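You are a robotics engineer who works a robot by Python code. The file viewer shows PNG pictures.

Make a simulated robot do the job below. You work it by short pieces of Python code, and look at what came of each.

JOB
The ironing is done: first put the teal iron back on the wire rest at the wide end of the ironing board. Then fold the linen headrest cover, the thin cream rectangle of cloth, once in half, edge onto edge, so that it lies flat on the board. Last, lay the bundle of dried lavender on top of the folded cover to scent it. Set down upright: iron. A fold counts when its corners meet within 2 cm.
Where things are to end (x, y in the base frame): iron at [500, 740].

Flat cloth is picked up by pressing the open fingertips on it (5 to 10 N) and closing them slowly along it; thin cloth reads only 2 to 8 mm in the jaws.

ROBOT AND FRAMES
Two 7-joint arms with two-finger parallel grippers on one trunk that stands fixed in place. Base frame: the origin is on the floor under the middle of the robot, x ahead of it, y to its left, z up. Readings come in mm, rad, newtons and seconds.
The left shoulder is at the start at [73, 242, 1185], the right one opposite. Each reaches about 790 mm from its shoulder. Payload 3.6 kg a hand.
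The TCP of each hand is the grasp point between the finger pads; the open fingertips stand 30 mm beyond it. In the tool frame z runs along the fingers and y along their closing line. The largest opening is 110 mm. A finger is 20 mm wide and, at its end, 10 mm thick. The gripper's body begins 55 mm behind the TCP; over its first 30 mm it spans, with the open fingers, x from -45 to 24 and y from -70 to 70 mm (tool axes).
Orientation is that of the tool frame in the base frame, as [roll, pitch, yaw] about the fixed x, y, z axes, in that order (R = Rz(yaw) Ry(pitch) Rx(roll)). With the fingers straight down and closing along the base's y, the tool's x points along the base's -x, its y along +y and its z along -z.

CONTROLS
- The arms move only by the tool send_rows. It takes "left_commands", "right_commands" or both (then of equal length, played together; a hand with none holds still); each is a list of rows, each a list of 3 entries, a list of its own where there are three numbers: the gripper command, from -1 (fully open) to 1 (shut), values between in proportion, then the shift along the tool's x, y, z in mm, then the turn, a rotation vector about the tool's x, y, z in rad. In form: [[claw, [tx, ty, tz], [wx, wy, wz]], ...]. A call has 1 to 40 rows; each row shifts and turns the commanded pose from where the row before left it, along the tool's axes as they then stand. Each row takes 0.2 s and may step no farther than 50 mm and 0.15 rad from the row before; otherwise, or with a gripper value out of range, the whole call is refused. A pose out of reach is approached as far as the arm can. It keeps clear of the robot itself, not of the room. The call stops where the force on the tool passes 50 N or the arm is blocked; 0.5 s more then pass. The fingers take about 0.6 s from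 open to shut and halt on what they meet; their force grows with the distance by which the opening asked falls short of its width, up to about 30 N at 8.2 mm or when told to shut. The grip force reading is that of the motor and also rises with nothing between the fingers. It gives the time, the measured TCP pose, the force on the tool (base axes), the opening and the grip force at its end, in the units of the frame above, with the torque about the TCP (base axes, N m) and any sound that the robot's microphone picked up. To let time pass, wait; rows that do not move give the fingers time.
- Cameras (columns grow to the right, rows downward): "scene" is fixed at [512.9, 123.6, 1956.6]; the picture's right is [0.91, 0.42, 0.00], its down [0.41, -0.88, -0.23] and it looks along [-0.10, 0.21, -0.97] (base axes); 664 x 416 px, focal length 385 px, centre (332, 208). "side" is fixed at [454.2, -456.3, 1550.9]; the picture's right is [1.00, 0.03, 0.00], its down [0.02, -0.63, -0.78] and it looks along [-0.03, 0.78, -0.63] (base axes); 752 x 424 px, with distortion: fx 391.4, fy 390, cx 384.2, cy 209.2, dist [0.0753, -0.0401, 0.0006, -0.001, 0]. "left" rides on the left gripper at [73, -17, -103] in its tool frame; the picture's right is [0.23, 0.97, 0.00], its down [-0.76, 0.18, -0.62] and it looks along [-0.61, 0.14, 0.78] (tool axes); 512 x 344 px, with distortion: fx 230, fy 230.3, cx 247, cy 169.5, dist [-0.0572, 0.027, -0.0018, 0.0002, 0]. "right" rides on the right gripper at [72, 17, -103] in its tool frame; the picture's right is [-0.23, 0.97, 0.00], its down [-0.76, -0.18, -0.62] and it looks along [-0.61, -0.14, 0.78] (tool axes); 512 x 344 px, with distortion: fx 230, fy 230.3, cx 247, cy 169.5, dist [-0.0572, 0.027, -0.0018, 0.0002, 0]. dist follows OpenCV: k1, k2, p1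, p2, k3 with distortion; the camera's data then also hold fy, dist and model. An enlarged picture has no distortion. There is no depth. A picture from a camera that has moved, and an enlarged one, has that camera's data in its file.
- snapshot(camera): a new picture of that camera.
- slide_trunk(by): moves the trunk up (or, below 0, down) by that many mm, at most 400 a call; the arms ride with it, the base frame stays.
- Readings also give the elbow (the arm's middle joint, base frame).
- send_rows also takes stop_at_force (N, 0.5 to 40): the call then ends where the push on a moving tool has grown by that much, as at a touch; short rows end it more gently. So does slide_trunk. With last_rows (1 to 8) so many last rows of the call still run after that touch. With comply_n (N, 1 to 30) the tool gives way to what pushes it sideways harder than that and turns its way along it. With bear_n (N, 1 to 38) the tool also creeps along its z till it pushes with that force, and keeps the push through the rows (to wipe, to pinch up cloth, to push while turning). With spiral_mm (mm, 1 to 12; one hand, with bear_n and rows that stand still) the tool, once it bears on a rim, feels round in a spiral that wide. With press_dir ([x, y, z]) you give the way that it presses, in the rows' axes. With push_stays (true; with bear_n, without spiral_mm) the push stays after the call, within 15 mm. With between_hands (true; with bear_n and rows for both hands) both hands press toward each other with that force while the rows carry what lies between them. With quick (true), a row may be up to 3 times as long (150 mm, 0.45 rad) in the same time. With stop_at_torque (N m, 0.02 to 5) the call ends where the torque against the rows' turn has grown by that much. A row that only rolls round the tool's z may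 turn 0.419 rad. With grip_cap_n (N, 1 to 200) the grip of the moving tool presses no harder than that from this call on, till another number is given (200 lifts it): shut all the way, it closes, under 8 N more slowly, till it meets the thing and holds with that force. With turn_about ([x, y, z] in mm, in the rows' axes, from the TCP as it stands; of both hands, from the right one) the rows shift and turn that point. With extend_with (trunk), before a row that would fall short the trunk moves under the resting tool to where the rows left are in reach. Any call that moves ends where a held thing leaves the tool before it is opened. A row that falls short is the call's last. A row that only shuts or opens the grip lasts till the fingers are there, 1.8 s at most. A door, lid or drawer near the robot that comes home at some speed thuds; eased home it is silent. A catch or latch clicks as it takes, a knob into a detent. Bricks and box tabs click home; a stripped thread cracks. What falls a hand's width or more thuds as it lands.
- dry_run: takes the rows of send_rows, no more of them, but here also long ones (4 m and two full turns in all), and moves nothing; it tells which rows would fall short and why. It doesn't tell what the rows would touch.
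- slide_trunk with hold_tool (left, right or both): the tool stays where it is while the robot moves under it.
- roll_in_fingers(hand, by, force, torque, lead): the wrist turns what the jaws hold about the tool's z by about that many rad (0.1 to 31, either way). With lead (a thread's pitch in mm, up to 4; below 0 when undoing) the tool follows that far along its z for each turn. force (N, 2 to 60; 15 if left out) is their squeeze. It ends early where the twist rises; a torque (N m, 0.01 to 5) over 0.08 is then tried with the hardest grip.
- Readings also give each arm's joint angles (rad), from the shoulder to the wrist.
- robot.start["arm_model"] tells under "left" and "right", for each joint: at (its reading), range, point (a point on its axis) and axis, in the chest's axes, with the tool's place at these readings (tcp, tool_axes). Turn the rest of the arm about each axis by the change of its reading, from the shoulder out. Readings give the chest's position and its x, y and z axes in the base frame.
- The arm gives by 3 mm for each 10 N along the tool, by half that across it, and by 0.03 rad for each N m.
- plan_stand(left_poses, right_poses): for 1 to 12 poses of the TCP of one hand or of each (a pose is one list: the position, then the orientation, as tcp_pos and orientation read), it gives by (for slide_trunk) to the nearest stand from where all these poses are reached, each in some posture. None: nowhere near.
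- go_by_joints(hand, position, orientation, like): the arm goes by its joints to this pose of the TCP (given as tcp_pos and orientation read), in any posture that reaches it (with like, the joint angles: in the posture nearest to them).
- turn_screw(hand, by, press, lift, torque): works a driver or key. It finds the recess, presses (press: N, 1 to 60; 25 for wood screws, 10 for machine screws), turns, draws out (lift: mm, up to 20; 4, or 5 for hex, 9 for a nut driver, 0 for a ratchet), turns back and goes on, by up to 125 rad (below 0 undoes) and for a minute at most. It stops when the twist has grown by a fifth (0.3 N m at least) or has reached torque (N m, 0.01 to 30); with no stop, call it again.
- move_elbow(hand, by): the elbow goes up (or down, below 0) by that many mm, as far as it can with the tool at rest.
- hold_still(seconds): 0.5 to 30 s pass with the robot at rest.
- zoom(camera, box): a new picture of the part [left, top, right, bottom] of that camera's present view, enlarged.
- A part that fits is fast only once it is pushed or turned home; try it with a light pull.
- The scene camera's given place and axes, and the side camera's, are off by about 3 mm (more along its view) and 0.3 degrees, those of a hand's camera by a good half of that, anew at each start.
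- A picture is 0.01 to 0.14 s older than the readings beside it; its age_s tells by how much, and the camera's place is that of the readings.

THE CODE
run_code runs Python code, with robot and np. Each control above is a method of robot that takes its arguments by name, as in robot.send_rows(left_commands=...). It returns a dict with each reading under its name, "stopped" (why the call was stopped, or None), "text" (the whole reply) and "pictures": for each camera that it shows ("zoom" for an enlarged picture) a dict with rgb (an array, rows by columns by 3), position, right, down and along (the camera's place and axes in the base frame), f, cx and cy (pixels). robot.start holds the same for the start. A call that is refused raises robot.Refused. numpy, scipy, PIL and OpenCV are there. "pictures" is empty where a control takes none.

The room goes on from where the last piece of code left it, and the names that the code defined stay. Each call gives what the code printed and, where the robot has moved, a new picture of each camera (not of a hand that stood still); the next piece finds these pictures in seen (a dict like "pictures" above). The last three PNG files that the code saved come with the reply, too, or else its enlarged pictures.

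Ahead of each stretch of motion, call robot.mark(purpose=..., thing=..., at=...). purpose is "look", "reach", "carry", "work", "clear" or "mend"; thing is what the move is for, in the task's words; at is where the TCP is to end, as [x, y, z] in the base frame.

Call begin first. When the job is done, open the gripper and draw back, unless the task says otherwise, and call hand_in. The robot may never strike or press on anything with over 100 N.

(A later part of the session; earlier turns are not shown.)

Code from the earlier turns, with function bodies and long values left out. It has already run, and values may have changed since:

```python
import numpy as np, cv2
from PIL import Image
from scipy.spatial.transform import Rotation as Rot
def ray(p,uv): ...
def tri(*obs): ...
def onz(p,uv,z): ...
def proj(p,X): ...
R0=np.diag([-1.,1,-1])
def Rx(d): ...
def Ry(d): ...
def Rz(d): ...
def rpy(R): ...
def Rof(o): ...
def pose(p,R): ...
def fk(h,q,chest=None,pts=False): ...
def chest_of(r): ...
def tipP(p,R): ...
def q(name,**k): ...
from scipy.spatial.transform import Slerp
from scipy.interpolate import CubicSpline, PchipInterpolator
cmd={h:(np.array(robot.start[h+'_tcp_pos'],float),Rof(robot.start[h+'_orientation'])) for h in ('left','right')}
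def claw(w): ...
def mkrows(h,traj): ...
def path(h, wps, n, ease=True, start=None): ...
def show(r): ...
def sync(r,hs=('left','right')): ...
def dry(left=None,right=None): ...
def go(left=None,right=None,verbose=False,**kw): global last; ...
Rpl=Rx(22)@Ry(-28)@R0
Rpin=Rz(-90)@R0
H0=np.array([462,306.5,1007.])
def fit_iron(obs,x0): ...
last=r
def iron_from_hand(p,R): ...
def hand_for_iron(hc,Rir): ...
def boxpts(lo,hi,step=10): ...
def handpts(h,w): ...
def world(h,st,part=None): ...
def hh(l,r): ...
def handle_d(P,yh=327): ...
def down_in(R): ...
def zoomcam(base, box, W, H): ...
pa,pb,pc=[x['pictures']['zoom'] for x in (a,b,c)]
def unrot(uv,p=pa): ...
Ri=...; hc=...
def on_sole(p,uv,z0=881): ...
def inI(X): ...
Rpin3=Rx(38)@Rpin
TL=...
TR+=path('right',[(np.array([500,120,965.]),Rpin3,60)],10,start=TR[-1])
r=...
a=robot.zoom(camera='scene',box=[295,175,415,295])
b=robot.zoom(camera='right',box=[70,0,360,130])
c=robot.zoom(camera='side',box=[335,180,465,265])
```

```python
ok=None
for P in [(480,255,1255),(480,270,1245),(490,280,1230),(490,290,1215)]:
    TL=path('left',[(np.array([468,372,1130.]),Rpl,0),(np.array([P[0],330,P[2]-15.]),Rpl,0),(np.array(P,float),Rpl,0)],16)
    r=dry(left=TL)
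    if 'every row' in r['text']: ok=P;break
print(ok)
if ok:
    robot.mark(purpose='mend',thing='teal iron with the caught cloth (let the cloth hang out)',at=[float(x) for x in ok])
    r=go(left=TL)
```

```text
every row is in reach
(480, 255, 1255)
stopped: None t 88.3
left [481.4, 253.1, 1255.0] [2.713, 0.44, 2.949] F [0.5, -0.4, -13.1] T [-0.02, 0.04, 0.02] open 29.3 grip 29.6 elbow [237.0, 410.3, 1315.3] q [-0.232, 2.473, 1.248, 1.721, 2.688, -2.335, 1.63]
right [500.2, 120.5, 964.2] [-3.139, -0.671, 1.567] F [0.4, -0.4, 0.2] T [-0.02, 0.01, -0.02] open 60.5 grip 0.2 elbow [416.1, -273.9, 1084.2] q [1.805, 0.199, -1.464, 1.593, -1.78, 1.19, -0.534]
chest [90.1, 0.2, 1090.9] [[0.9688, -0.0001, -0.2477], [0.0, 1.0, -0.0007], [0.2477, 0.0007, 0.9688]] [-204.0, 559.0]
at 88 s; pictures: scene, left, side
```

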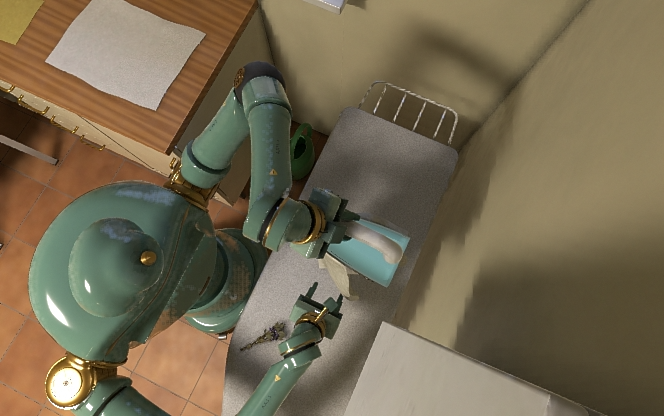

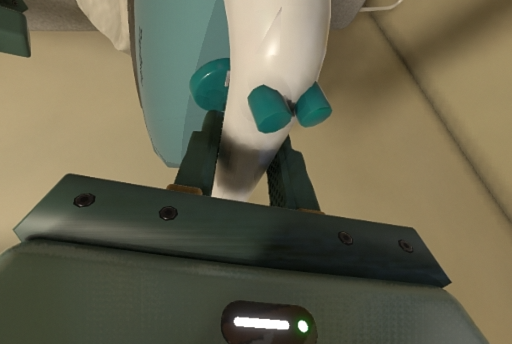

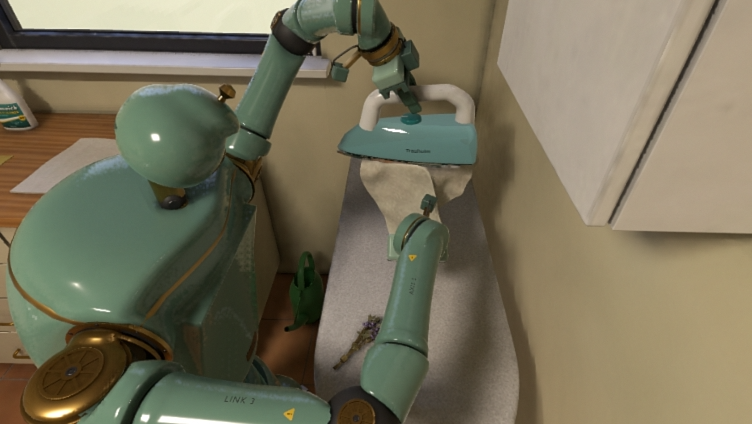

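```python
a=robot.zoom(camera='side',box=[340,140,490,270])
b=robot.zoom(camera='scene',box=[300,235,400,315])
c=robot.snapshot(camera='right')
Image.fromarray(a['pictures']['zoom']['rgb']).save('v1.png');Image.fromarray(b['pictures']['zoom']['rgb']).save('v2.png');Image.fromarray(c['pictures']['right']['rgb']).resize((1024,688),Image.LANCZOS).save('v3.png')
```

```text
at 90 s; pictures: v1.png, v2.png, v3.png
```

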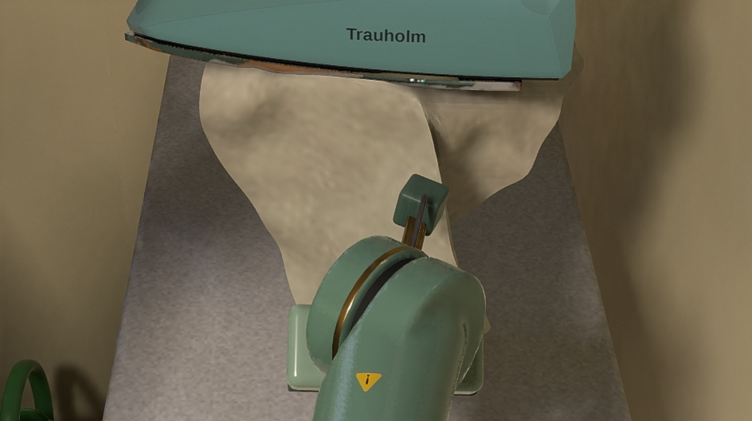

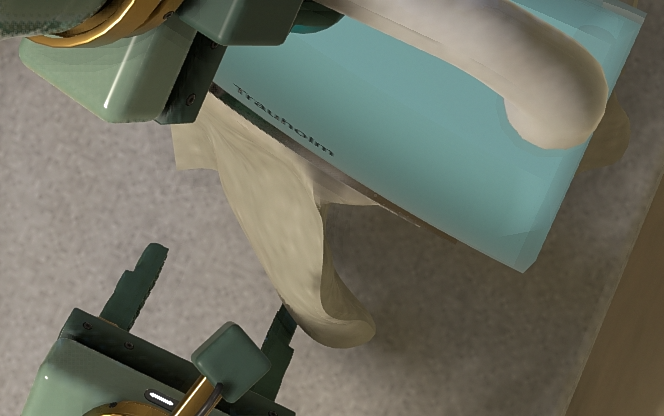

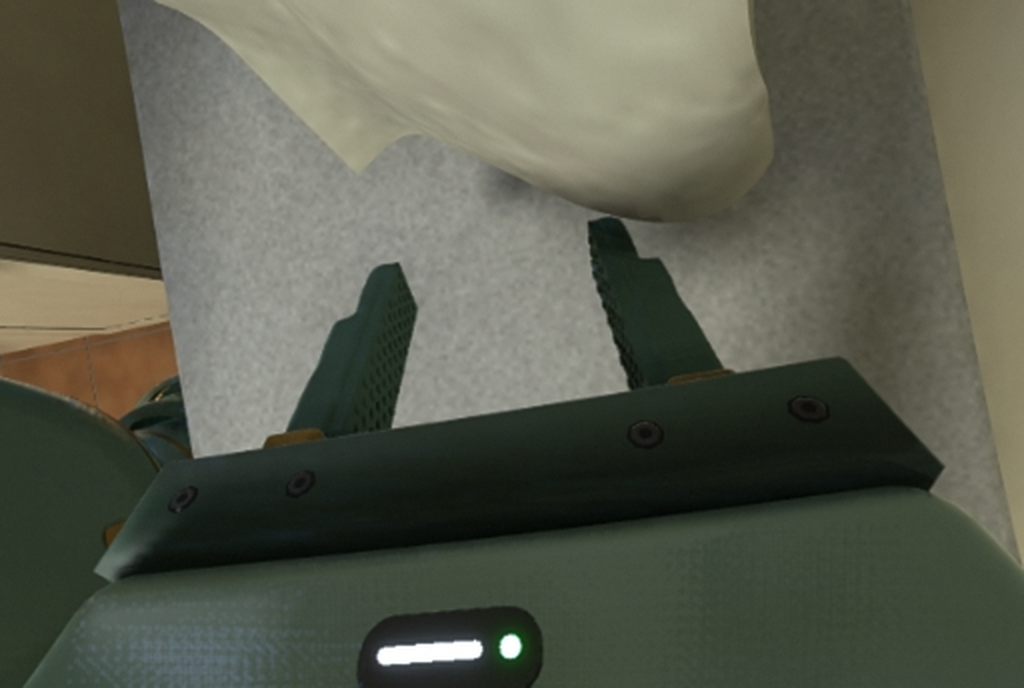

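```python
pa,pb,pc=a['pictures']['zoom'],b['pictures']['zoom'],c['pictures']['right']
def ony(p,uv,y):
    o,d_=ray(p,uv);return o+d_*(y-o[1])/d_[1]
for uv in [(410,88),(422,105),(437,150),(447,195),(457,240),(475,295),(490,325)]:
    print(uv,[(y,ony(pa,uv,y).round(0).tolist(),proj(pb,ony(pa,uv,y)).round(0).tolist()) for y in (150,175,200)])
print('rim',tri((pb,(335,347)),(pc,(328,111))),tri((pb,(375,328)),(pc,(386,75))))
print('corner',tri((pb,(175,168)),(pc,(180,87))))
print('near edge',inI) if False else None
hcn=cmd['left'][0]+4*Rpl[:,2];print('handle',hcn)
```

```text
(410, 88) [(150, [509.0, 150.0, 1160.0], [257.0, 268.0]), (175, [511.0, 175.0, 1143.0], [288.0, 214.0]), (200, [514.0, 200.0, 1127.0], [317.0, 163.0])]
(422, 105) [(150, [517.0, 150.0, 1148.0], [275.0, 277.0]), (175, [519.0, 175.0, 1132.0], [305.0, 224.0]), (200, [522.0, 200.0, 1115.0], [334.0, 174.0])]
(437, 150) [(150, [528.0, 150.0, 1117.0], [298.0, 291.0]), (175, [531.0, 175.0, 1099.0], [328.0, 240.0]), (200, [534.0, 200.0, 1081.0], [356.0, 191.0])]
(447, 195) [(150, [536.0, 150.0, 1084.0], [314.0, 301.0]), (175, [540.0, 175.0, 1065.0], [343.0, 252.0]), (200, [543.0, 200.0, 1045.0], [370.0, 206.0])]
(457, 240) [(150, [545.0, 150.0, 1049.0], [330.0, 311.0]), (175, [549.0, 175.0, 1028.0], [358.0, 264.0]), (200, [553.0, 200.0, 1007.0], [384.0, 220.0])]
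(475, 295) [(150, [561.0, 150.0, 1003.0], [356.0, 327.0]), (175, [565.0, 175.0, 981.0], [383.0, 282.0]), (200, [570.0, 200.0, 958.0], [409.0, 240.0])]
(490, 325) [(150, [573.0, 150.0, 977.0], [377.0, 338.0]), (175, [578.0, 175.0, 953.0], [403.0, 295.0]), (200, [583.0, 200.0, 930.0], [428.0, 254.0])]
rim (array([557.1, 140.9, 927.7]), array([2.9, 2.9])) (array([573.3, 150.4, 970.2]), array([4.5, 4.5]))
corner (array([449.2, 187.2, 918.1]), array([1.3, 1.3]))
handle [ 481.9  256.3 1251.7]
at 90 s; pictures: none, as the robot has not moved
```

```python
Rc=Rz(8)@Rx(78)@Rpin
Pc=np.array([521,166,1056.])
TR=path('right',[(np.array([515,88,985.]),Rx(50)@Rpin,66),(Pc-75*Rc[:,2]+[0,0,-8],Rx(72)@Rpin,70),(Pc-45*Rc[:,2],Rc,70)],12)
r=dry(right=TR)
robot.mark(purpose='mend',thing='linen headrest cover (pinch the fold under the caught corner)',at=[float(x) for x in Pc])
if 'every row' in r['text']: r=go(right=TR)
```

```text
every row is in reach
stopped: None t 92.7
left [481.5, 252.9, 1255.4] [2.712, 0.44, 2.95] F [-0.7, 0.1, -12.9] T [0.02, 0.09, 0.02] open 29.3 grip 29.9 elbow [237.0, 410.3, 1315.3] q [-0.232, 2.475, 1.246, 1.719, 2.688, -2.335, 1.63]
right [527.4, 121.1, 1064.4] [-3.123, -1.366, 1.694] F [-0.4, 0.5, -0.3] T [-0.03, 0.01, -0.02] open 70.1 grip 0.1 elbow [406.2, -291.2, 999.6] q [1.492, 0.241, -1.04, 1.503, -1.37, 0.997, -1.044]
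chest [90.0, 0.0, 1090.9] [[0.9689, -0.0002, -0.2476], [0.0, 1.0, -0.0005], [0.2476, 0.0005, 0.9689]] [-204.0, 559.0]
at 93 s; pictures: scene, right, side
```

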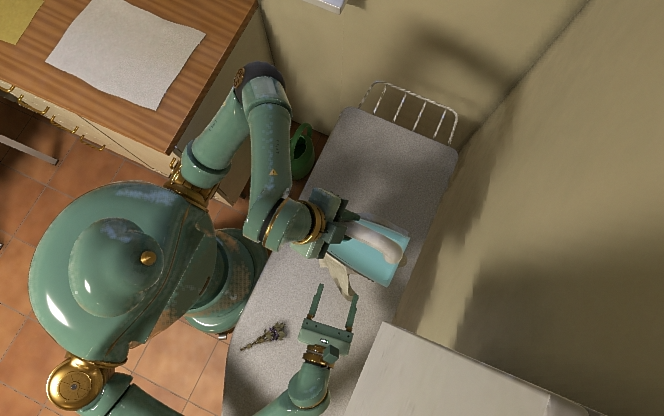

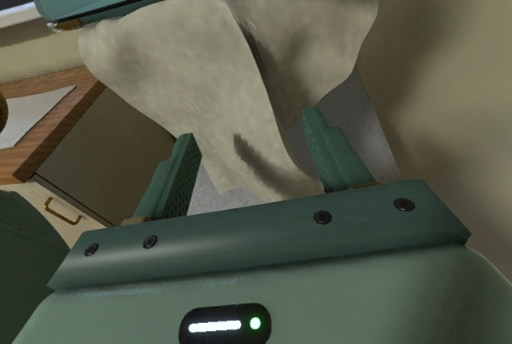

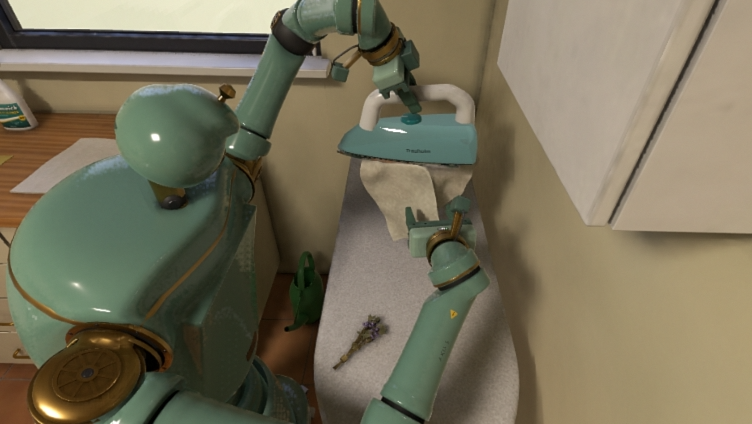

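```python
p=seen['right']
for X in [(519,178,1130),(528,165,1107),(536,158,1078),(545,152,1048),(531,175,1099),(540,175,1065)]: print(X,proj(p,X))
Pc=np.array([523,176,1056.])
r=go(right=path('right',[(Pc,Rc,64)],6))
r=go(right=[(Pc,Rc,0)]*2)
```

```text
(519, 178, 1130) [213.  -10.3]
(528, 165, 1107) [238.4  43.2]
(536, 158, 1078) [262.1  94.9]
(545, 152, 1048) [282.8 136.6]
(531, 175, 1099) [248.7  48.7]
(540, 175, 1065) [272.4  96. ]
stopped: None t 94.7
left [481.5, 253.0, 1255.2] [2.713, 0.44, 2.95] F [-0.2, -0.6, -12.8] T [0.03, 0.04, -0.01] open 29.3 grip 30.0 elbow [237.0, 410.3, 1315.3] q [-0.232, 2.475, 1.246, 1.719, 2.688, -2.335, 1.63]
right [523.3, 175.0, 1055.6] [-3.113, -1.364, 1.686] F [0.2, -0.6, 0.1] T [0.03, 0.03, 0.02] open 64.5 grip 0.0 elbow [412.7, -246.2, 1004.5] q [1.506, 0.098, -1.082, 1.391, -1.4, 0.939, -1.028]
chest [90.1, 0.1, 1090.9] [[0.9688, -0.0001, -0.2477], [0.0, 1.0, -0.0006], [0.2477, 0.0006, 0.9688]] [-204.0, 559.0]
stopped: None t 96.7
left [481.8, 253.2, 1255.0] [2.708, 0.443, 2.951] F [1.5, 0.8, -13.5] T [0.12, -0.09, 0.03] open 29.3 grip 30.4 elbow [237.0, 410.3, 1315.3] q [-0.232, 2.475, 1.246, 1.724, 2.683, -2.334, 1.632]
right [522.9, 174.8, 1055.7] [-3.129, -1.371, 1.702] F [-1.0, -0.2, 0.4] T [0.0, 0.03, 0.03] open 2.3 grip 30.2 elbow [410.5, -248.8, 1001.5] q [1.503, 0.098, -1.08, 1.396, -1.4, 0.935, -1.031]
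chest [90.1, 0.1, 1090.9] [[0.9688, -0.0001, -0.2477], [0.0, 1.0, -0.0006], [0.2477, 0.0005, 0.9688]] [-204.0, 559.0]
at 97 s; pictures: scene, right, side
```

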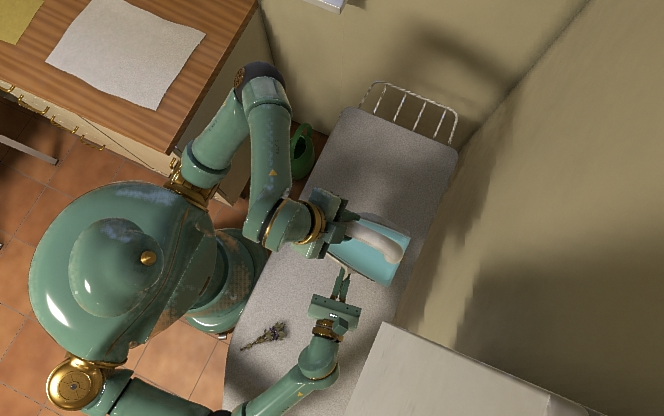

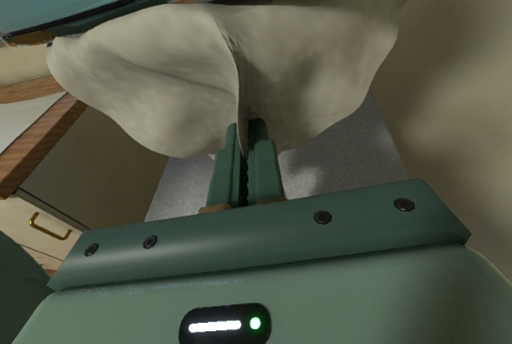

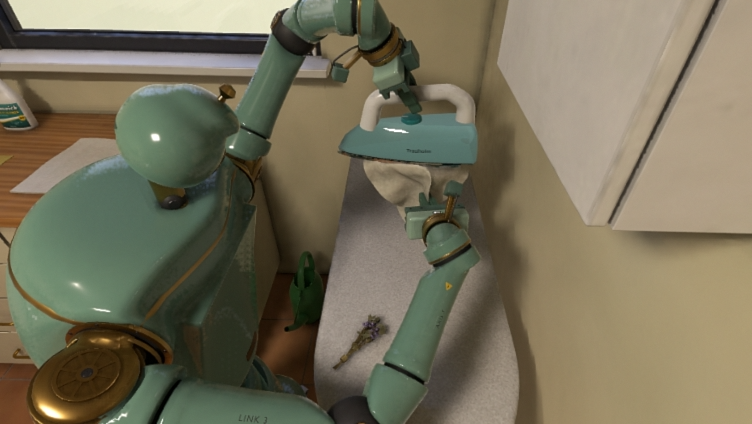

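```python
Rp57=Rx(57)@Rpin
def Lp(h): return np.array(h,float)-4*Rpl[:,2]
wl=[(Lp([478,262,1160]),Rpl,0),(Lp([472,290,1075]),Rpl,0),(Lp([468,315,1021]),Rpl,0)]
n=20
TL=path('left',wl,n)
h0=cmd['left'][0]+4*Rpl[:,2]
rel0=cmd['right'][0]-h0;print(rel0)
TR=[]
from scipy.interpolate import interp1d
fr=PchipInterpolator([0,0.15,0.6,1],np.array([rel0,[42,-88,-185],[44,-108,-157],[47,-113,-104]]))
sl=Slerp([0,1],Rot.from_matrix([cmd['right'][1],Rp57]))
for p,R,w in TL:
    h=p+4*Rpl[:,2];s=float(np.clip((h0[2]-h[2])/(h0[2]-1021),0,1))
    TR.append((h+fr(s),sl(s).as_matrix(),0))
print([round(float(np.linalg.norm(r_[0]-(l[0]+4*Rpl[:,2]+[30,-51,-127])))) for l,r_ in zip(TL,TR)],min(hh(l,r_) for l,r_ in zip(TL,TR)),min(world('right',r_)[:,2].min() for r_ in TR))
r=dry(left=TL,right=TR)
robot.mark(purpose='mend',thing='teal iron and cloth (bring them low for peeling)',at=[float(x) for x in TL[-1][0]])
if 'every row' in r['text']: r=go(left=TL,right=TR)
```

```text
[  41.1  -80.3 -195.7]
[75, 73, 72, 70, 69, 68, 68, 68, 67, 67, 66, 65, 64, 63, 63, 63, 65, 66, 67, 68] 57.998347208567566 892.2741232700948
every row is in reach
stopped: None t 101.9
left [465.3, 311.8, 1026.8] [2.711, 0.447, 2.955] F [0.6, 2.4, -7.0] T [-0.04, -0.14, 0.16] open 29.3 grip 30.1 elbow [245.7, 506.1, 1186.6] q [-0.62, 2.054, 1.173, 2.354, 2.058, -2.061, 1.784]
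right [515.1, 200.6, 917.0] [-3.135, -0.989, 1.564] F [-1.2, -2.7, -0.5] T [-0.18, 0.02, 0.05] open 2.3 grip 29.9 elbow [411.6, -228.9, 1005.0] q [1.543, 0.051, -1.408, 1.388, -1.745, 0.834, -0.63]
chest [90.3, 0.0, 1090.4] [[0.9687, -0.0001, -0.2482], [0.0, 1.0, -0.0005], [0.2482, 0.0005, 0.9687]] [-204.0, 559.0]
at 102 s; pictures: scene, right, left, side
```

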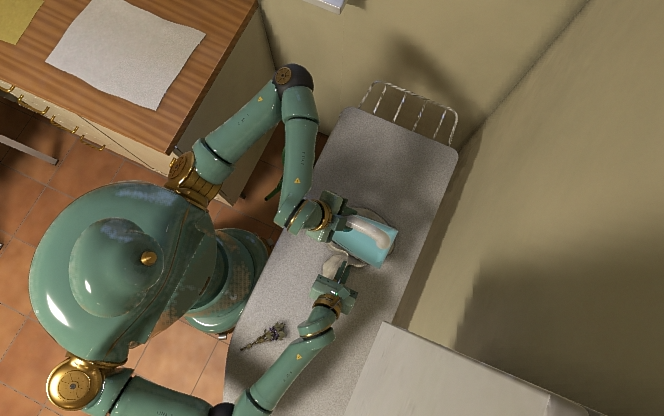

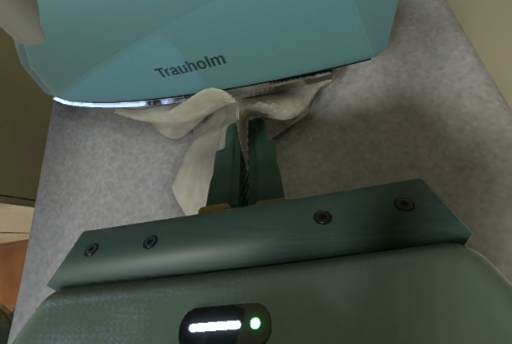

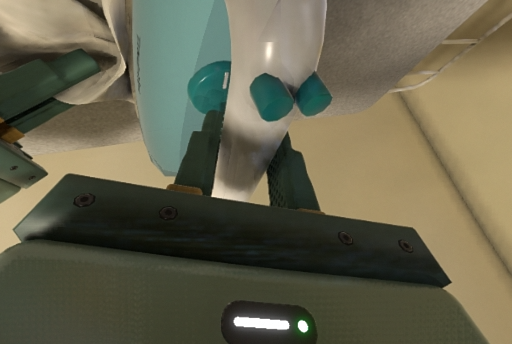

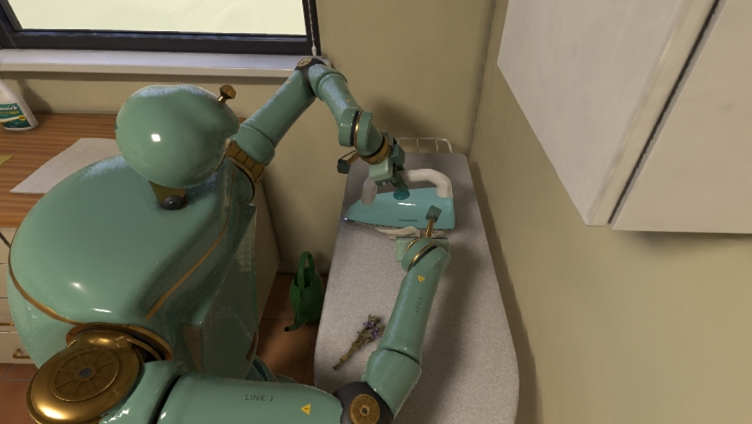

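```python
G5=seen['left']
R12=Rx(12)@Ry(-28)@R0
def Lp2(h,R): return np.array(h,float)-5*R[:,2]
TL=path('left',[(Lp2([466,355,1024],Rx(17)@Ry(-28)@R0),Rx(17)@Ry(-28)@R0,0),(Lp2([465,420,1018],R12),R12,0)],28,ease=False)
dry(left=TL)
robot.mark(purpose='mend',thing='teal iron (peel it off the pinched cloth)',at=[float(x) for x in TL[-1][0]])
r=go(left=TL,stop_at_force=22)
```

```text
every row is in reach
stopped: None t 108.0
left [462.1, 413.5, 1025.2] [2.924, 0.469, 3.06] F [5.8, -16.6, -7.7] T [-0.49, 0.04, 0.55] open 29.3 grip 29.5 elbow [154.3, 551.5, 1110.2] q [-0.574, 1.649, 1.187, 2.231, 2.002, -1.927, 1.293]
right [510.4, 206.6, 919.3] [-3.137, -1.004, 1.582] F [-7.5, 16.8, 4.9] T [0.03, 0.04, 0.27] open 3.2 grip 29.6 elbow [408.4, -222.1, 1004.3] q [1.538, 0.033, -1.403, 1.377, -1.731, 0.831, -0.651]
chest [89.6, 0.5, 1089.9] [[0.9689, 0.0, -0.2473], [0.0, 1.0, -0.0002], [0.2473, 0.0002, 0.9689]] [-204.0, 559.0]
at 108 s; pictures: scene, right, left, side
```

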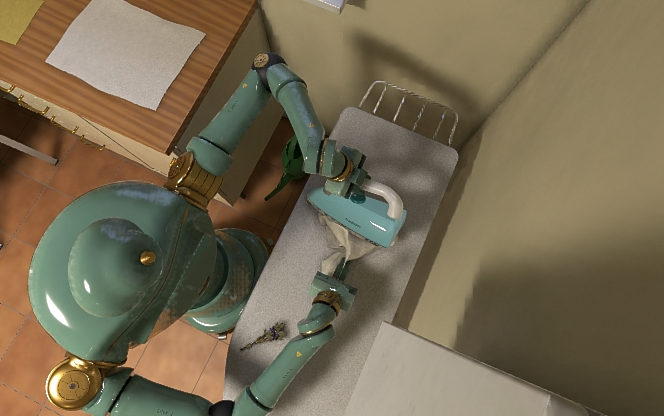

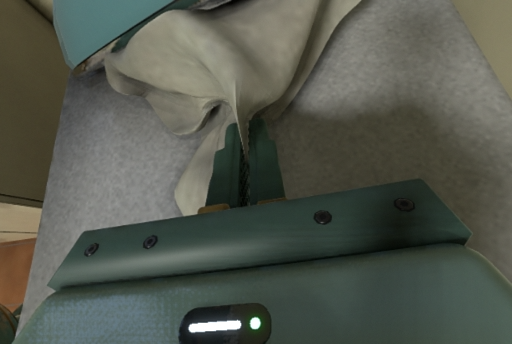

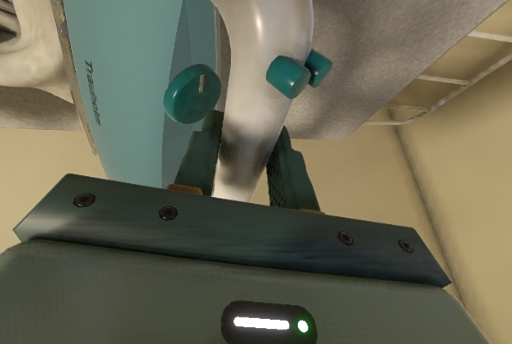

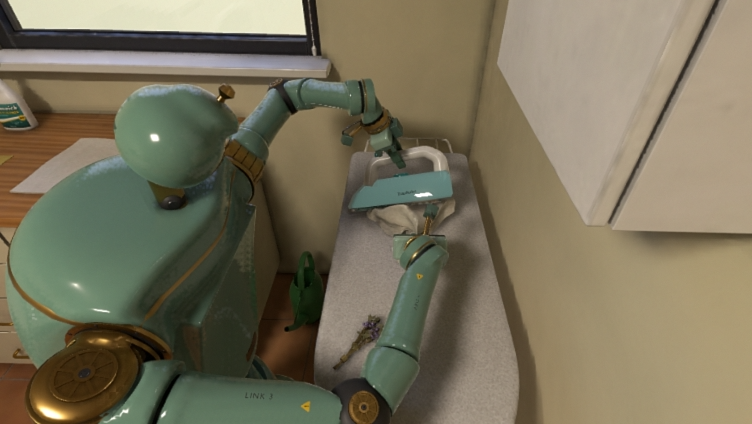

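```python
a=robot.zoom(camera='right',box=[50,0,420,200])
b=robot.zoom(camera='side',box=[335,160,475,260])
```

```text
at 108 s; pictures: 216_zoom.png, 217_zoom.png
```

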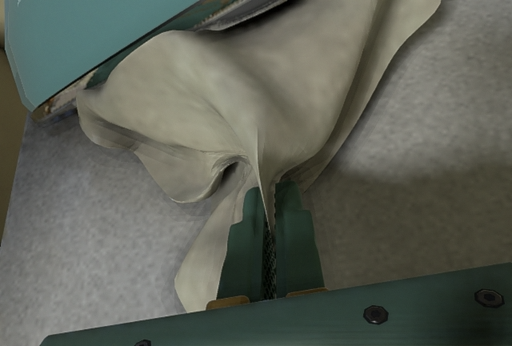

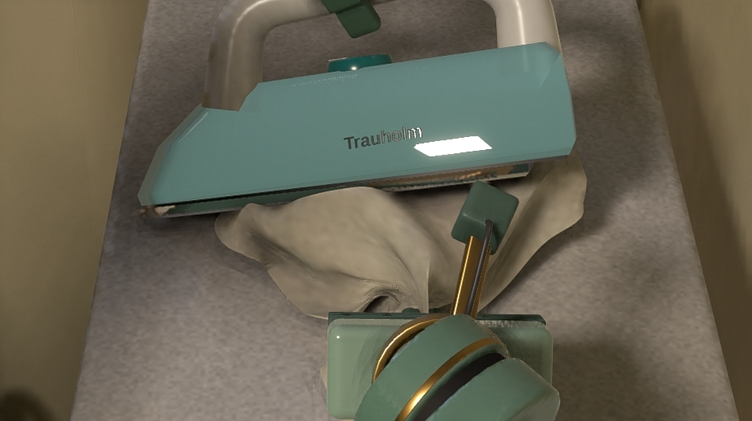

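```python
G6=seen['left'];pb=b['pictures']['zoom']
d=robot.zoom(camera='left',box=[0,0,360,200]);pd=d['pictures']['zoom']
hc,Ri=fit_iron([(G6,'T',(86,63)),(G6,'m',(99,125)),(G6,'dial',(198,95)),(G6,'b1',(297,82)),(G6,'b2',(323,71)),(pb,'nose',(140,208)),(pb,'heel',(570,155)),(pb,'T',(344,143)),(pb,'m',(421,133))],np.r_[470,420,1015,-0.5,0,0])
pl,Rl=np.array(last['left_tcp_pos']),Rof(last['left_orientation'])
hg=hc+Ri@np.array([-10,0.5,0]);print('grip point in tool',Rl.T@(hg-pl),'handle axis in tool',(Rl.T@Ri@np.array([1,-.05,0])).round(2)*100)
for k,X in (('nose',(295,316,881)),('near heel',(572,248,881)),('far heel',(578,355,881)),('far mid',(450,350,881)),('near mid',(450,260,881))): print(k,hc+Ri@(np.array(X)-H0))
```

```text
handle [ 471.1  410.8 1021.6] rot deg [-30.3 -11.9  -0.9] res [1.3 1.  3.3 1.3 0.8 1.2 2.5 0.9 2. ]
grip point in tool [ 3.1 -3.2  4.4] handle axis in tool [-97.  -3.  23.]
nose [330.2 357.6 876.1]
near heel [593.3 294.9 966.6]
far heel [611.7 387.  915. ]
far mid [485.9 384.6 891.2]
near mid [475.4 307.  935.6]
at 108 s; pictures: 218_zoom.png
```

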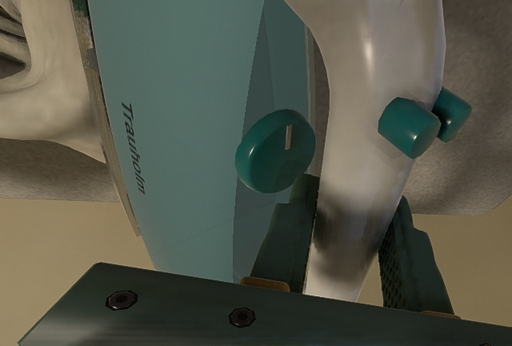

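```python
pl,Rl=cmd['left'];pr,Rr=cmd['right']
TL=path('left',[(pl+[0,40,8],Rl,0)],20,ease=False)
TR=path('right',[(pr+[-55,-14,0],Rr,0)],20,ease=False)
dry(left=TL,right=TR)
robot.mark(purpose='mend',thing='teal iron (peel it off the pinched cloth)',at=[float(x) for x in TL[-1][0]])
r=go(left=TL,right=TR,stop_at_force=20)
```

```text
every row is in reach
stopped: None t 112.6
left [461.6, 458.8, 1031.4] [2.908, 0.465, 3.037] F [0.6, -0.3, -12.4] T [-0.08, 0.03, 0.05] open 29.2 grip 30.1 elbow [137.9, 554.3, 1098.9] q [-0.539, 1.574, 1.189, 2.145, 2.005, -1.955, 1.127]
right [460.1, 186.8, 916.8] [-3.14, -0.997, 1.571] F [1.7, -1.1, 2.2] T [0.05, -0.04, 0.04] open 2.3 grip 29.8 elbow [409.8, -259.5, 1001.7] q [1.534, 0.143, -1.456, 1.672, -1.953, 0.784, -0.319]
chest [89.4, 1.2, 1091.1] [[0.9687, -0.0003, -0.2482], [0.0, 1.0, -0.001], [0.2482, 0.001, 0.9687]] [-204.0, 559.0]
at 113 s; pictures: scene, right, left, side
```

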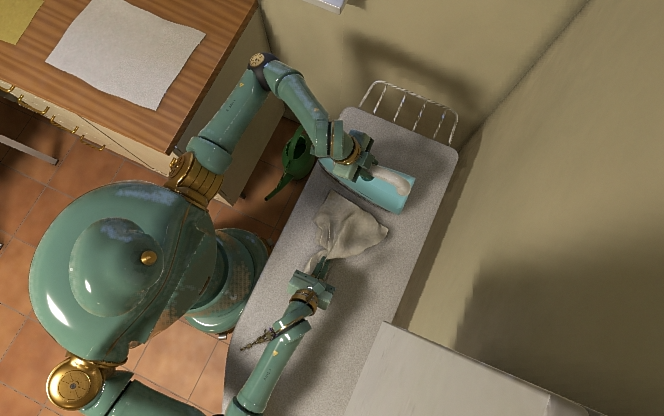

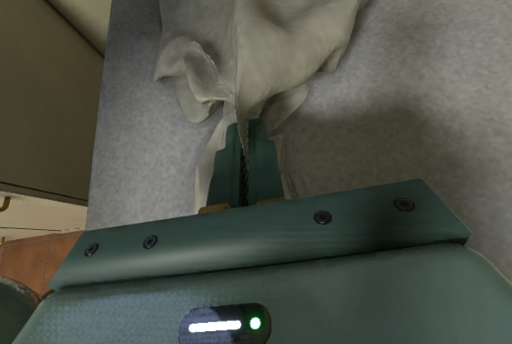

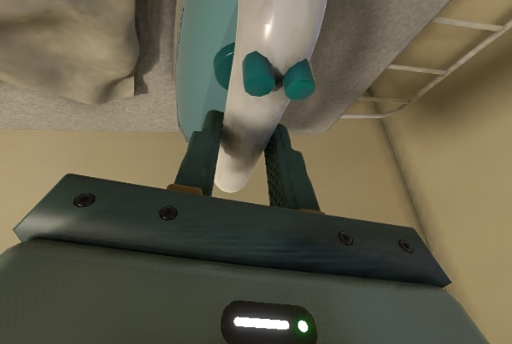

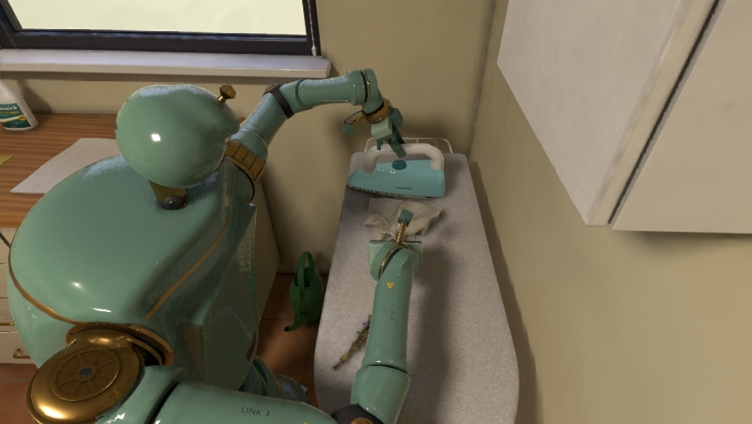

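```python
a=robot.zoom(camera='right',box=[50,0,450,220])
b=robot.zoom(camera='side',box=[335,150,475,260])
```

```text
at 113 s; pictures: 222_zoom.png, 223_zoom.png
```

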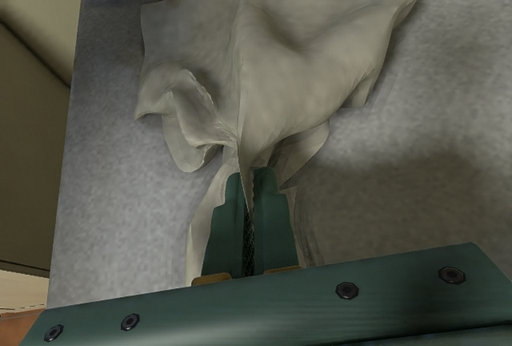

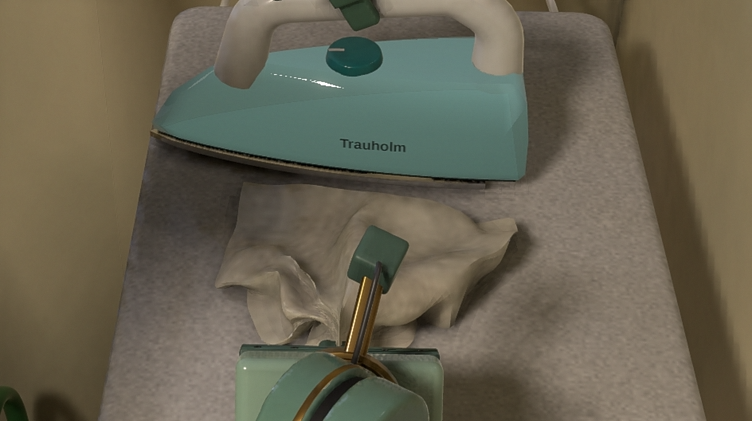

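```python
G7=seen['left'];pb=b['pictures']['zoom']
d=robot.zoom(camera='left',box=[130,0,400,200]);pd=d['pictures']['zoom']
e=robot.zoom(camera='scene',box=[305,135,435,225]);pe=e['pictures']['zoom']
```

```text
at 113 s; pictures: 224_zoom.png, 225_zoom.png
```

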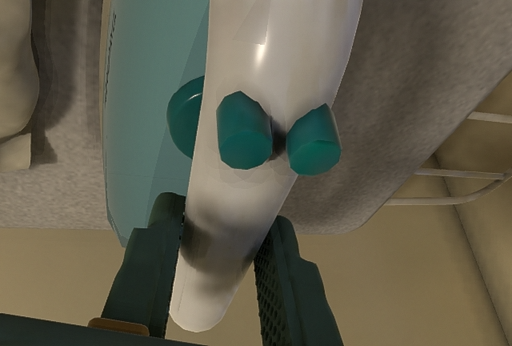

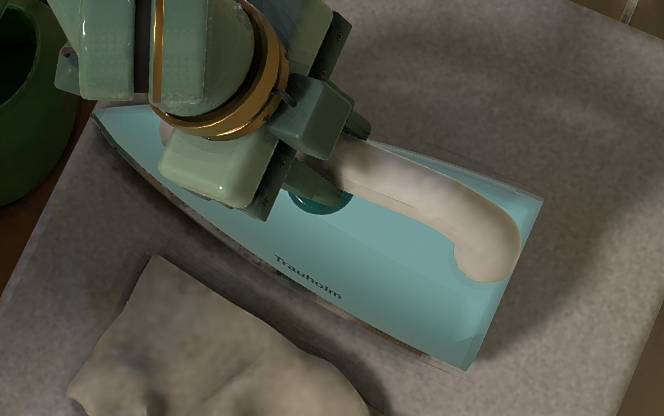

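```python
hc,Ri=fit_iron([(pd,'T',(114,12)),(pd,'m',(105,103)),(pd,'b1',(246,152)),(pd,'b2',(315,158)),(pb,'nose',(151,130)),(pb,'heel',(522,180)),(pb,'T',(340,143)),(pb,'m',(406,149)),(pb,'dial',(354,50)),(pe,'nose',(91,111)),(pe,'heel',(467,371)),(pe,'T',(275,259)),(pe,'m',(342,297))],np.r_[470,460,1020,0,0,0])
pl,Rl=np.array(last['left_tcp_pos']),Rof(last['left_orientation'])
hg=hc+Ri@np.array([-10,0.5,0]);print('grip point in tool',Rl.T@(hg-pl),'handle axis in tool',(Rl.T@Ri@np.array([1,-.05,0])).round(2)*100)
for k,X in (('nose',(295,316,881)),('near heel',(572,248,881)),('far heel',(578,355,881)),('far mid',(450,350,881)),('near mid',(450,260,881))): print(k,hc+Ri@(np.array(X)-H0))
Rrel=Rl.T@Ri;Rneed=Rz(3)@Rrel.T;print('tool z at the rest',Rneed[:,2]*100)
```

```text
handle [ 475.8  461.6 1008. ] rot deg [4.7 0.2 2.6] res [2.  2.8 1.9 2.6 3.8 1.4 1.4 0.5 2.4 1.6 3.  2.8 3.2]
grip point in tool [ 7.  -2.  22.7] handle axis in tool [-89.  -1.  46.]
nose [307.7 473.9 883.7]
near heel [587.4 418.8 877.3]
far heel [588.6 525.6 886.1]
far mid [461.  514.8 886.1]
near mid [465.  425.2 878.6]
tool z at the rest [ 46.3  11.6 -87.9]
at 113 s; pictures: none, as the robot has not moved
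```

```python
sync(last)
pl,Rl=cmd['left']
Rn=Rx(-4)@Rl
pn=hg-Rn@(Rl.T@(hg-pl))
robot.mark(purpose='mend',thing='teal iron (stand it down to grip it anew)',at=[float(x) for x in pn+[0,3,-6]])
r=go(left=path('left',[(pn+[0,3,0],Rn,0),(pn+[0,3,-16],Rn,0)],8,ease=False),stop_at_force=10)
```

```text
stopped: stopped in row 8 (left hand): the force on the tool changed by as much as was asked; the commanded pose now lies on the row's line, as far along as the tool got t 114.6
left [461.0, 460.2, 1029.1] [2.975, 0.483, 3.068] F [-0.1, 0.7, -10.0] T [0.04, -0.01, 0.0] open 29.2 grip 29.8 elbow [129.5, 557.5, 1088.0] q [-0.527, 1.545, 1.18, 2.121, 2.014, -1.904, 1.079]
right [458.6, 187.5, 917.5] [-3.139, -0.998, 1.569] F [0.8, -0.3, 0.5] T [0.02, -0.01, -0.03] open 2.3 grip 29.8 elbow [408.6, -257.6, 1000.8] q [1.536, 0.145, -1.456, 1.676, -1.953, 0.785, -0.318]
chest [89.3, 0.9, 1091.0] [[0.9687, 0.0001, -0.2481], [-0.0003, 1.0, -0.0006], [0.2481, 0.0007, 0.9687]] [-204.0, 559.0]
at 115 s; pictures: scene, left, side
```

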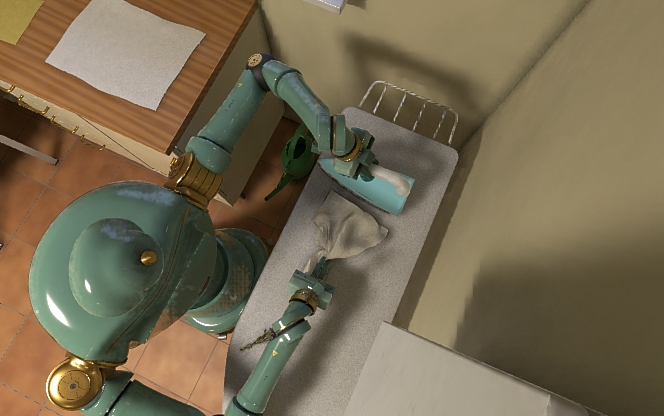

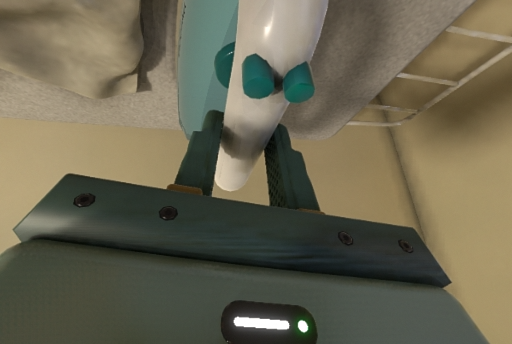

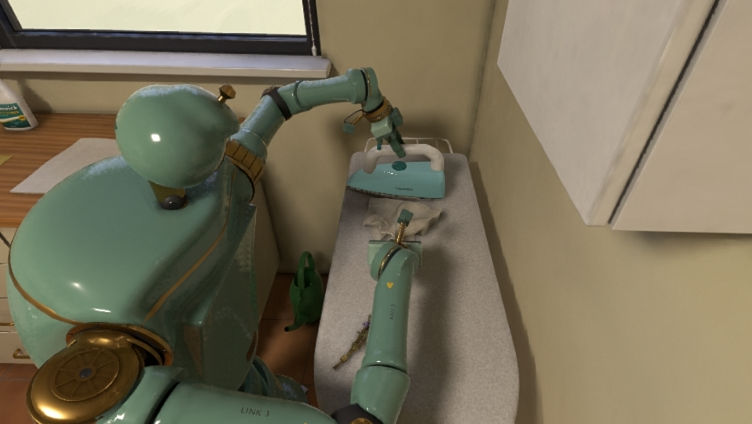

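```python
pl,Rl=cmd['left']
Hg=np.array([466,463.5,1005.5]);Pg=Hg-5*Rpl[:,2]
TL=[(pl+[0,0,-2.5],Rl,0),(pl+[0,0,-2.5],Rl,56)]
TL+=path('left',[(Pg,Rpl,54)],6,start=TL[-1])
robot.mark(purpose='mend',thing='teal iron (grip it anew)',at=[float(x) for x in Pg])
r=go(left=TL)
d=robot.zoom(camera='left',box=[100,0,400,200]);pd=d['pictures']['zoom']
b=robot.zoom(camera='side',box=[335,150,475,260]);pb=b['pictures']['zoom']
e=robot.zoom(camera='scene',box=[305,135,435,225]);pe=e['pictures']['zoom']
```

```text
stopped: None t 117.5
left [464.4, 463.4, 1010.0] [2.721, 0.445, 2.947] F [-0.8, 1.2, -0.2] T [0.0, 0.03, -0.04] open 54.3 grip 0.0 elbow [143.6, 554.9, 1095.5] q [-0.569, 1.585, 1.107, 2.213, 1.813, -1.95, 1.138]
right [458.4, 186.5, 918.6] [-3.14, -0.999, 1.568] F [0.6, 0.2, 0.1] T [0.03, -0.04, 0.03] open 2.3 grip 30.4 elbow [408.6, -257.6, 1000.8] q [1.536, 0.143, -1.456, 1.674, -1.953, 0.785, -0.318]
chest [89.7, 0.4, 1089.9] [[0.9689, -0.0001, -0.2474], [0.0, 1.0, -0.0002], [0.2474, 0.0002, 0.9689]] [-204.0, 559.0]
at 118 s; pictures: scene, left, side, 229_zoom.png, 230_zoom.png, 231_zoom.png
```

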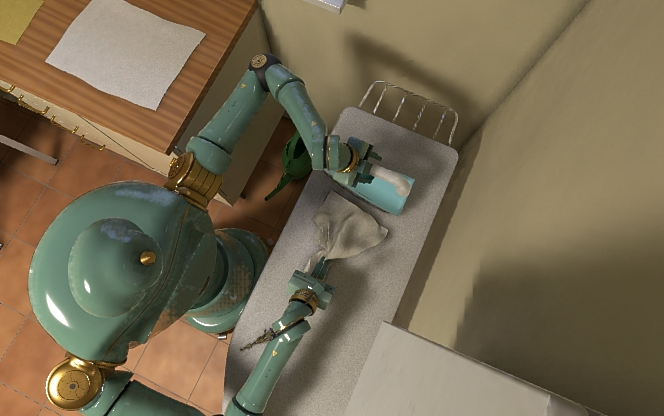

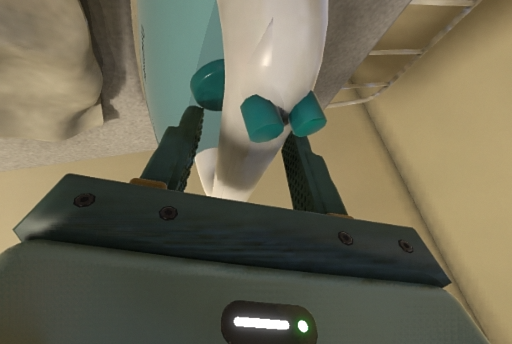

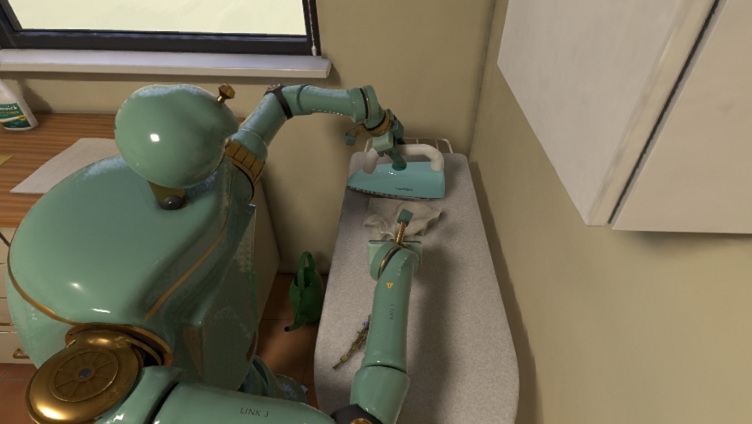

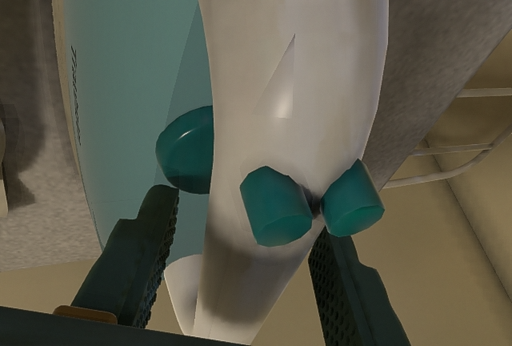

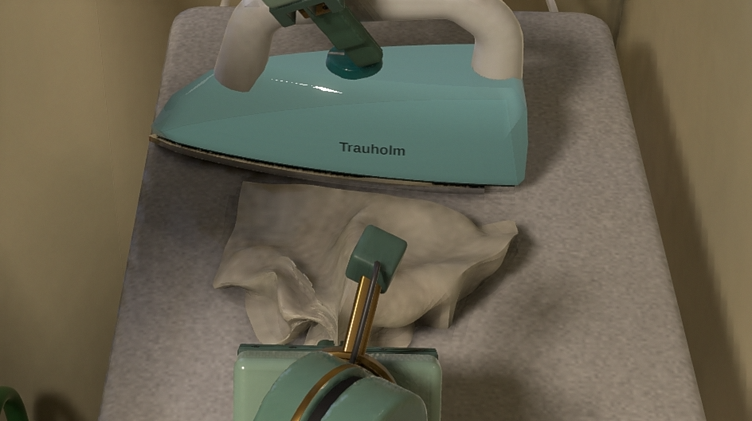

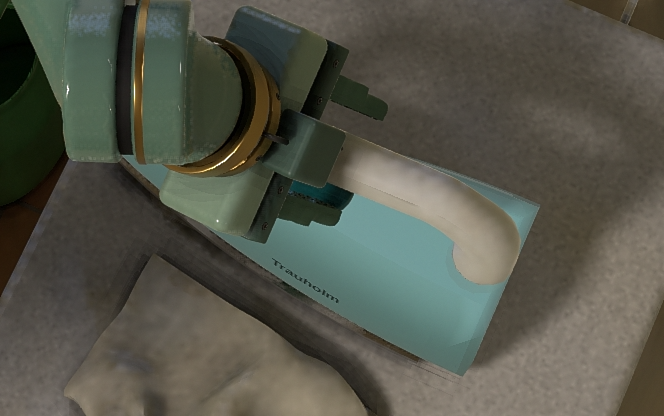

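```python
nose=onz(pb,(149,136),887);heel=tri((pb,(521,185)),(pe,(463,376)))[0];hf=onz(pe,(538,206),925);print(nose,heel,hf)
hmid=(heel+hf)/2;ctr=(nose+hmid)/2;print('centre',ctr,'yaw',np.degrees(np.arctan2(*(hmid-nose)[[1,0]])))
Pg=Pg+[0,-1.5,0]
r=go(left=[(Pg,Rpl,40),(Pg,Rpl,0),(Pg,Rpl,0)])
off=Pg-ctr
Pabove=np.array([498+off[0],740+off[1],Pg[2]+14]);print(Pabove)
TL=path('left',[(Pg+[0,6,32],Rpl,0),(Pg+[20,130,42],Rpl,0),(Pabove+[0,-25,18],Rpl,0),(Pabove,Rpl,0)],18)
rr=dry(left=TL+path('left',[(Pabove+[0,0,-42],Rpl,0)],3,start=TL[-1]))
if 'every row' in rr['text'] and r['left_opening']>25:
    robot.mark(purpose='carry',thing='teal iron',at=[float(x) for x in Pabove+[0,0,-32]])
    r=go(left=TL)
```

```text
[310.2 466.4 887. ] [588.1 410.6 889.9] [587.1 517.8 925. ]
centre [448.9 465.3 897.2] yaw -0.4629997388283088
stopped: None t 118.4
left [464.8, 461.6, 1009.3] [2.719, 0.444, 2.953] F [0.1, 2.5, -0.1] T [0.0, -0.05, 0.13] open 29.5 grip 30.3 elbow [141.4, 554.4, 1098.1] q [-0.569, 1.59, 1.105, 2.215, 1.815, -1.957, 1.154]
right [458.3, 186.8, 918.7] [-3.14, -0.996, 1.57] F [2.1, -0.7, 0.1] T [0.02, -0.01, 0.01] open 2.3 grip 30.1 elbow [408.6, -257.6, 1000.8] q [1.536, 0.145, -1.456, 1.674, -1.953, 0.785, -0.318]
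chest [89.6, 0.8, 1089.9] [[0.9689, 0.0, -0.2473], [-0.0002, 1.0, -0.0006], [0.2473, 0.0006, 0.9689]] [-204.0, 559.0]
[ 512.8  735.1 1023.6]
every row is in reach
stopped: None t 122.5
left [513.0, 736.4, 1021.9] [2.721, 0.442, 2.951] F [-0.1, -0.1, -12.8] T [-0.02, 0.03, 0.0] open 29.4 grip 29.2 elbow [171.0, 546.9, 1118.9] q [-0.642, 1.714, 1.093, 1.093, 1.813, -1.424, -0.035]
right [458.1, 188.4, 917.7] [-3.14, -0.996, 1.57] F [0.8, -0.2, 1.0] T [0.0, -0.02, 0.01] open 2.3 grip 30.4 elbow [408.6, -257.6, 1000.8] q [1.538, 0.143, -1.454, 1.676, -1.953, 0.787, -0.316]
chest [90.3, 1.3, 1088.5] [[0.9686, -0.0003, -0.2485], [0.0, 1.0, -0.0013], [0.2485, 0.0013, 0.9686]] [-204.0, 559.0]
at 122 s; pictures: scene, left, side
```

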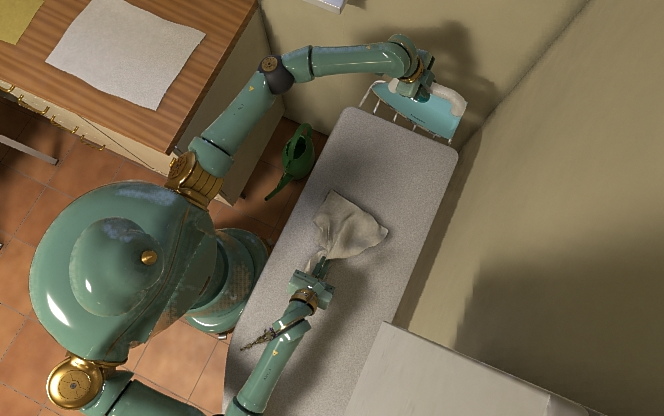

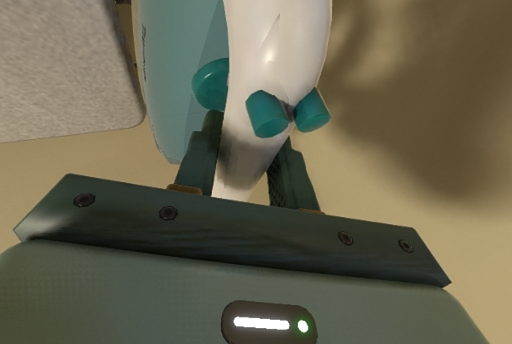

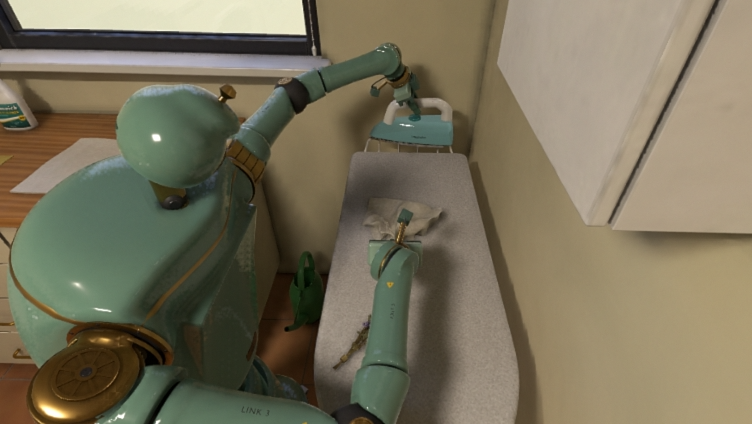

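```python
b=robot.zoom(camera='side',box=[355,90,475,165]);pb=b['pictures']['zoom']
e=robot.zoom(camera='scene',box=[350,60,480,165]);pe=e['pictures']['zoom']
```

```text
at 122 s; pictures: 237_zoom.png, 238_zoom.png
```

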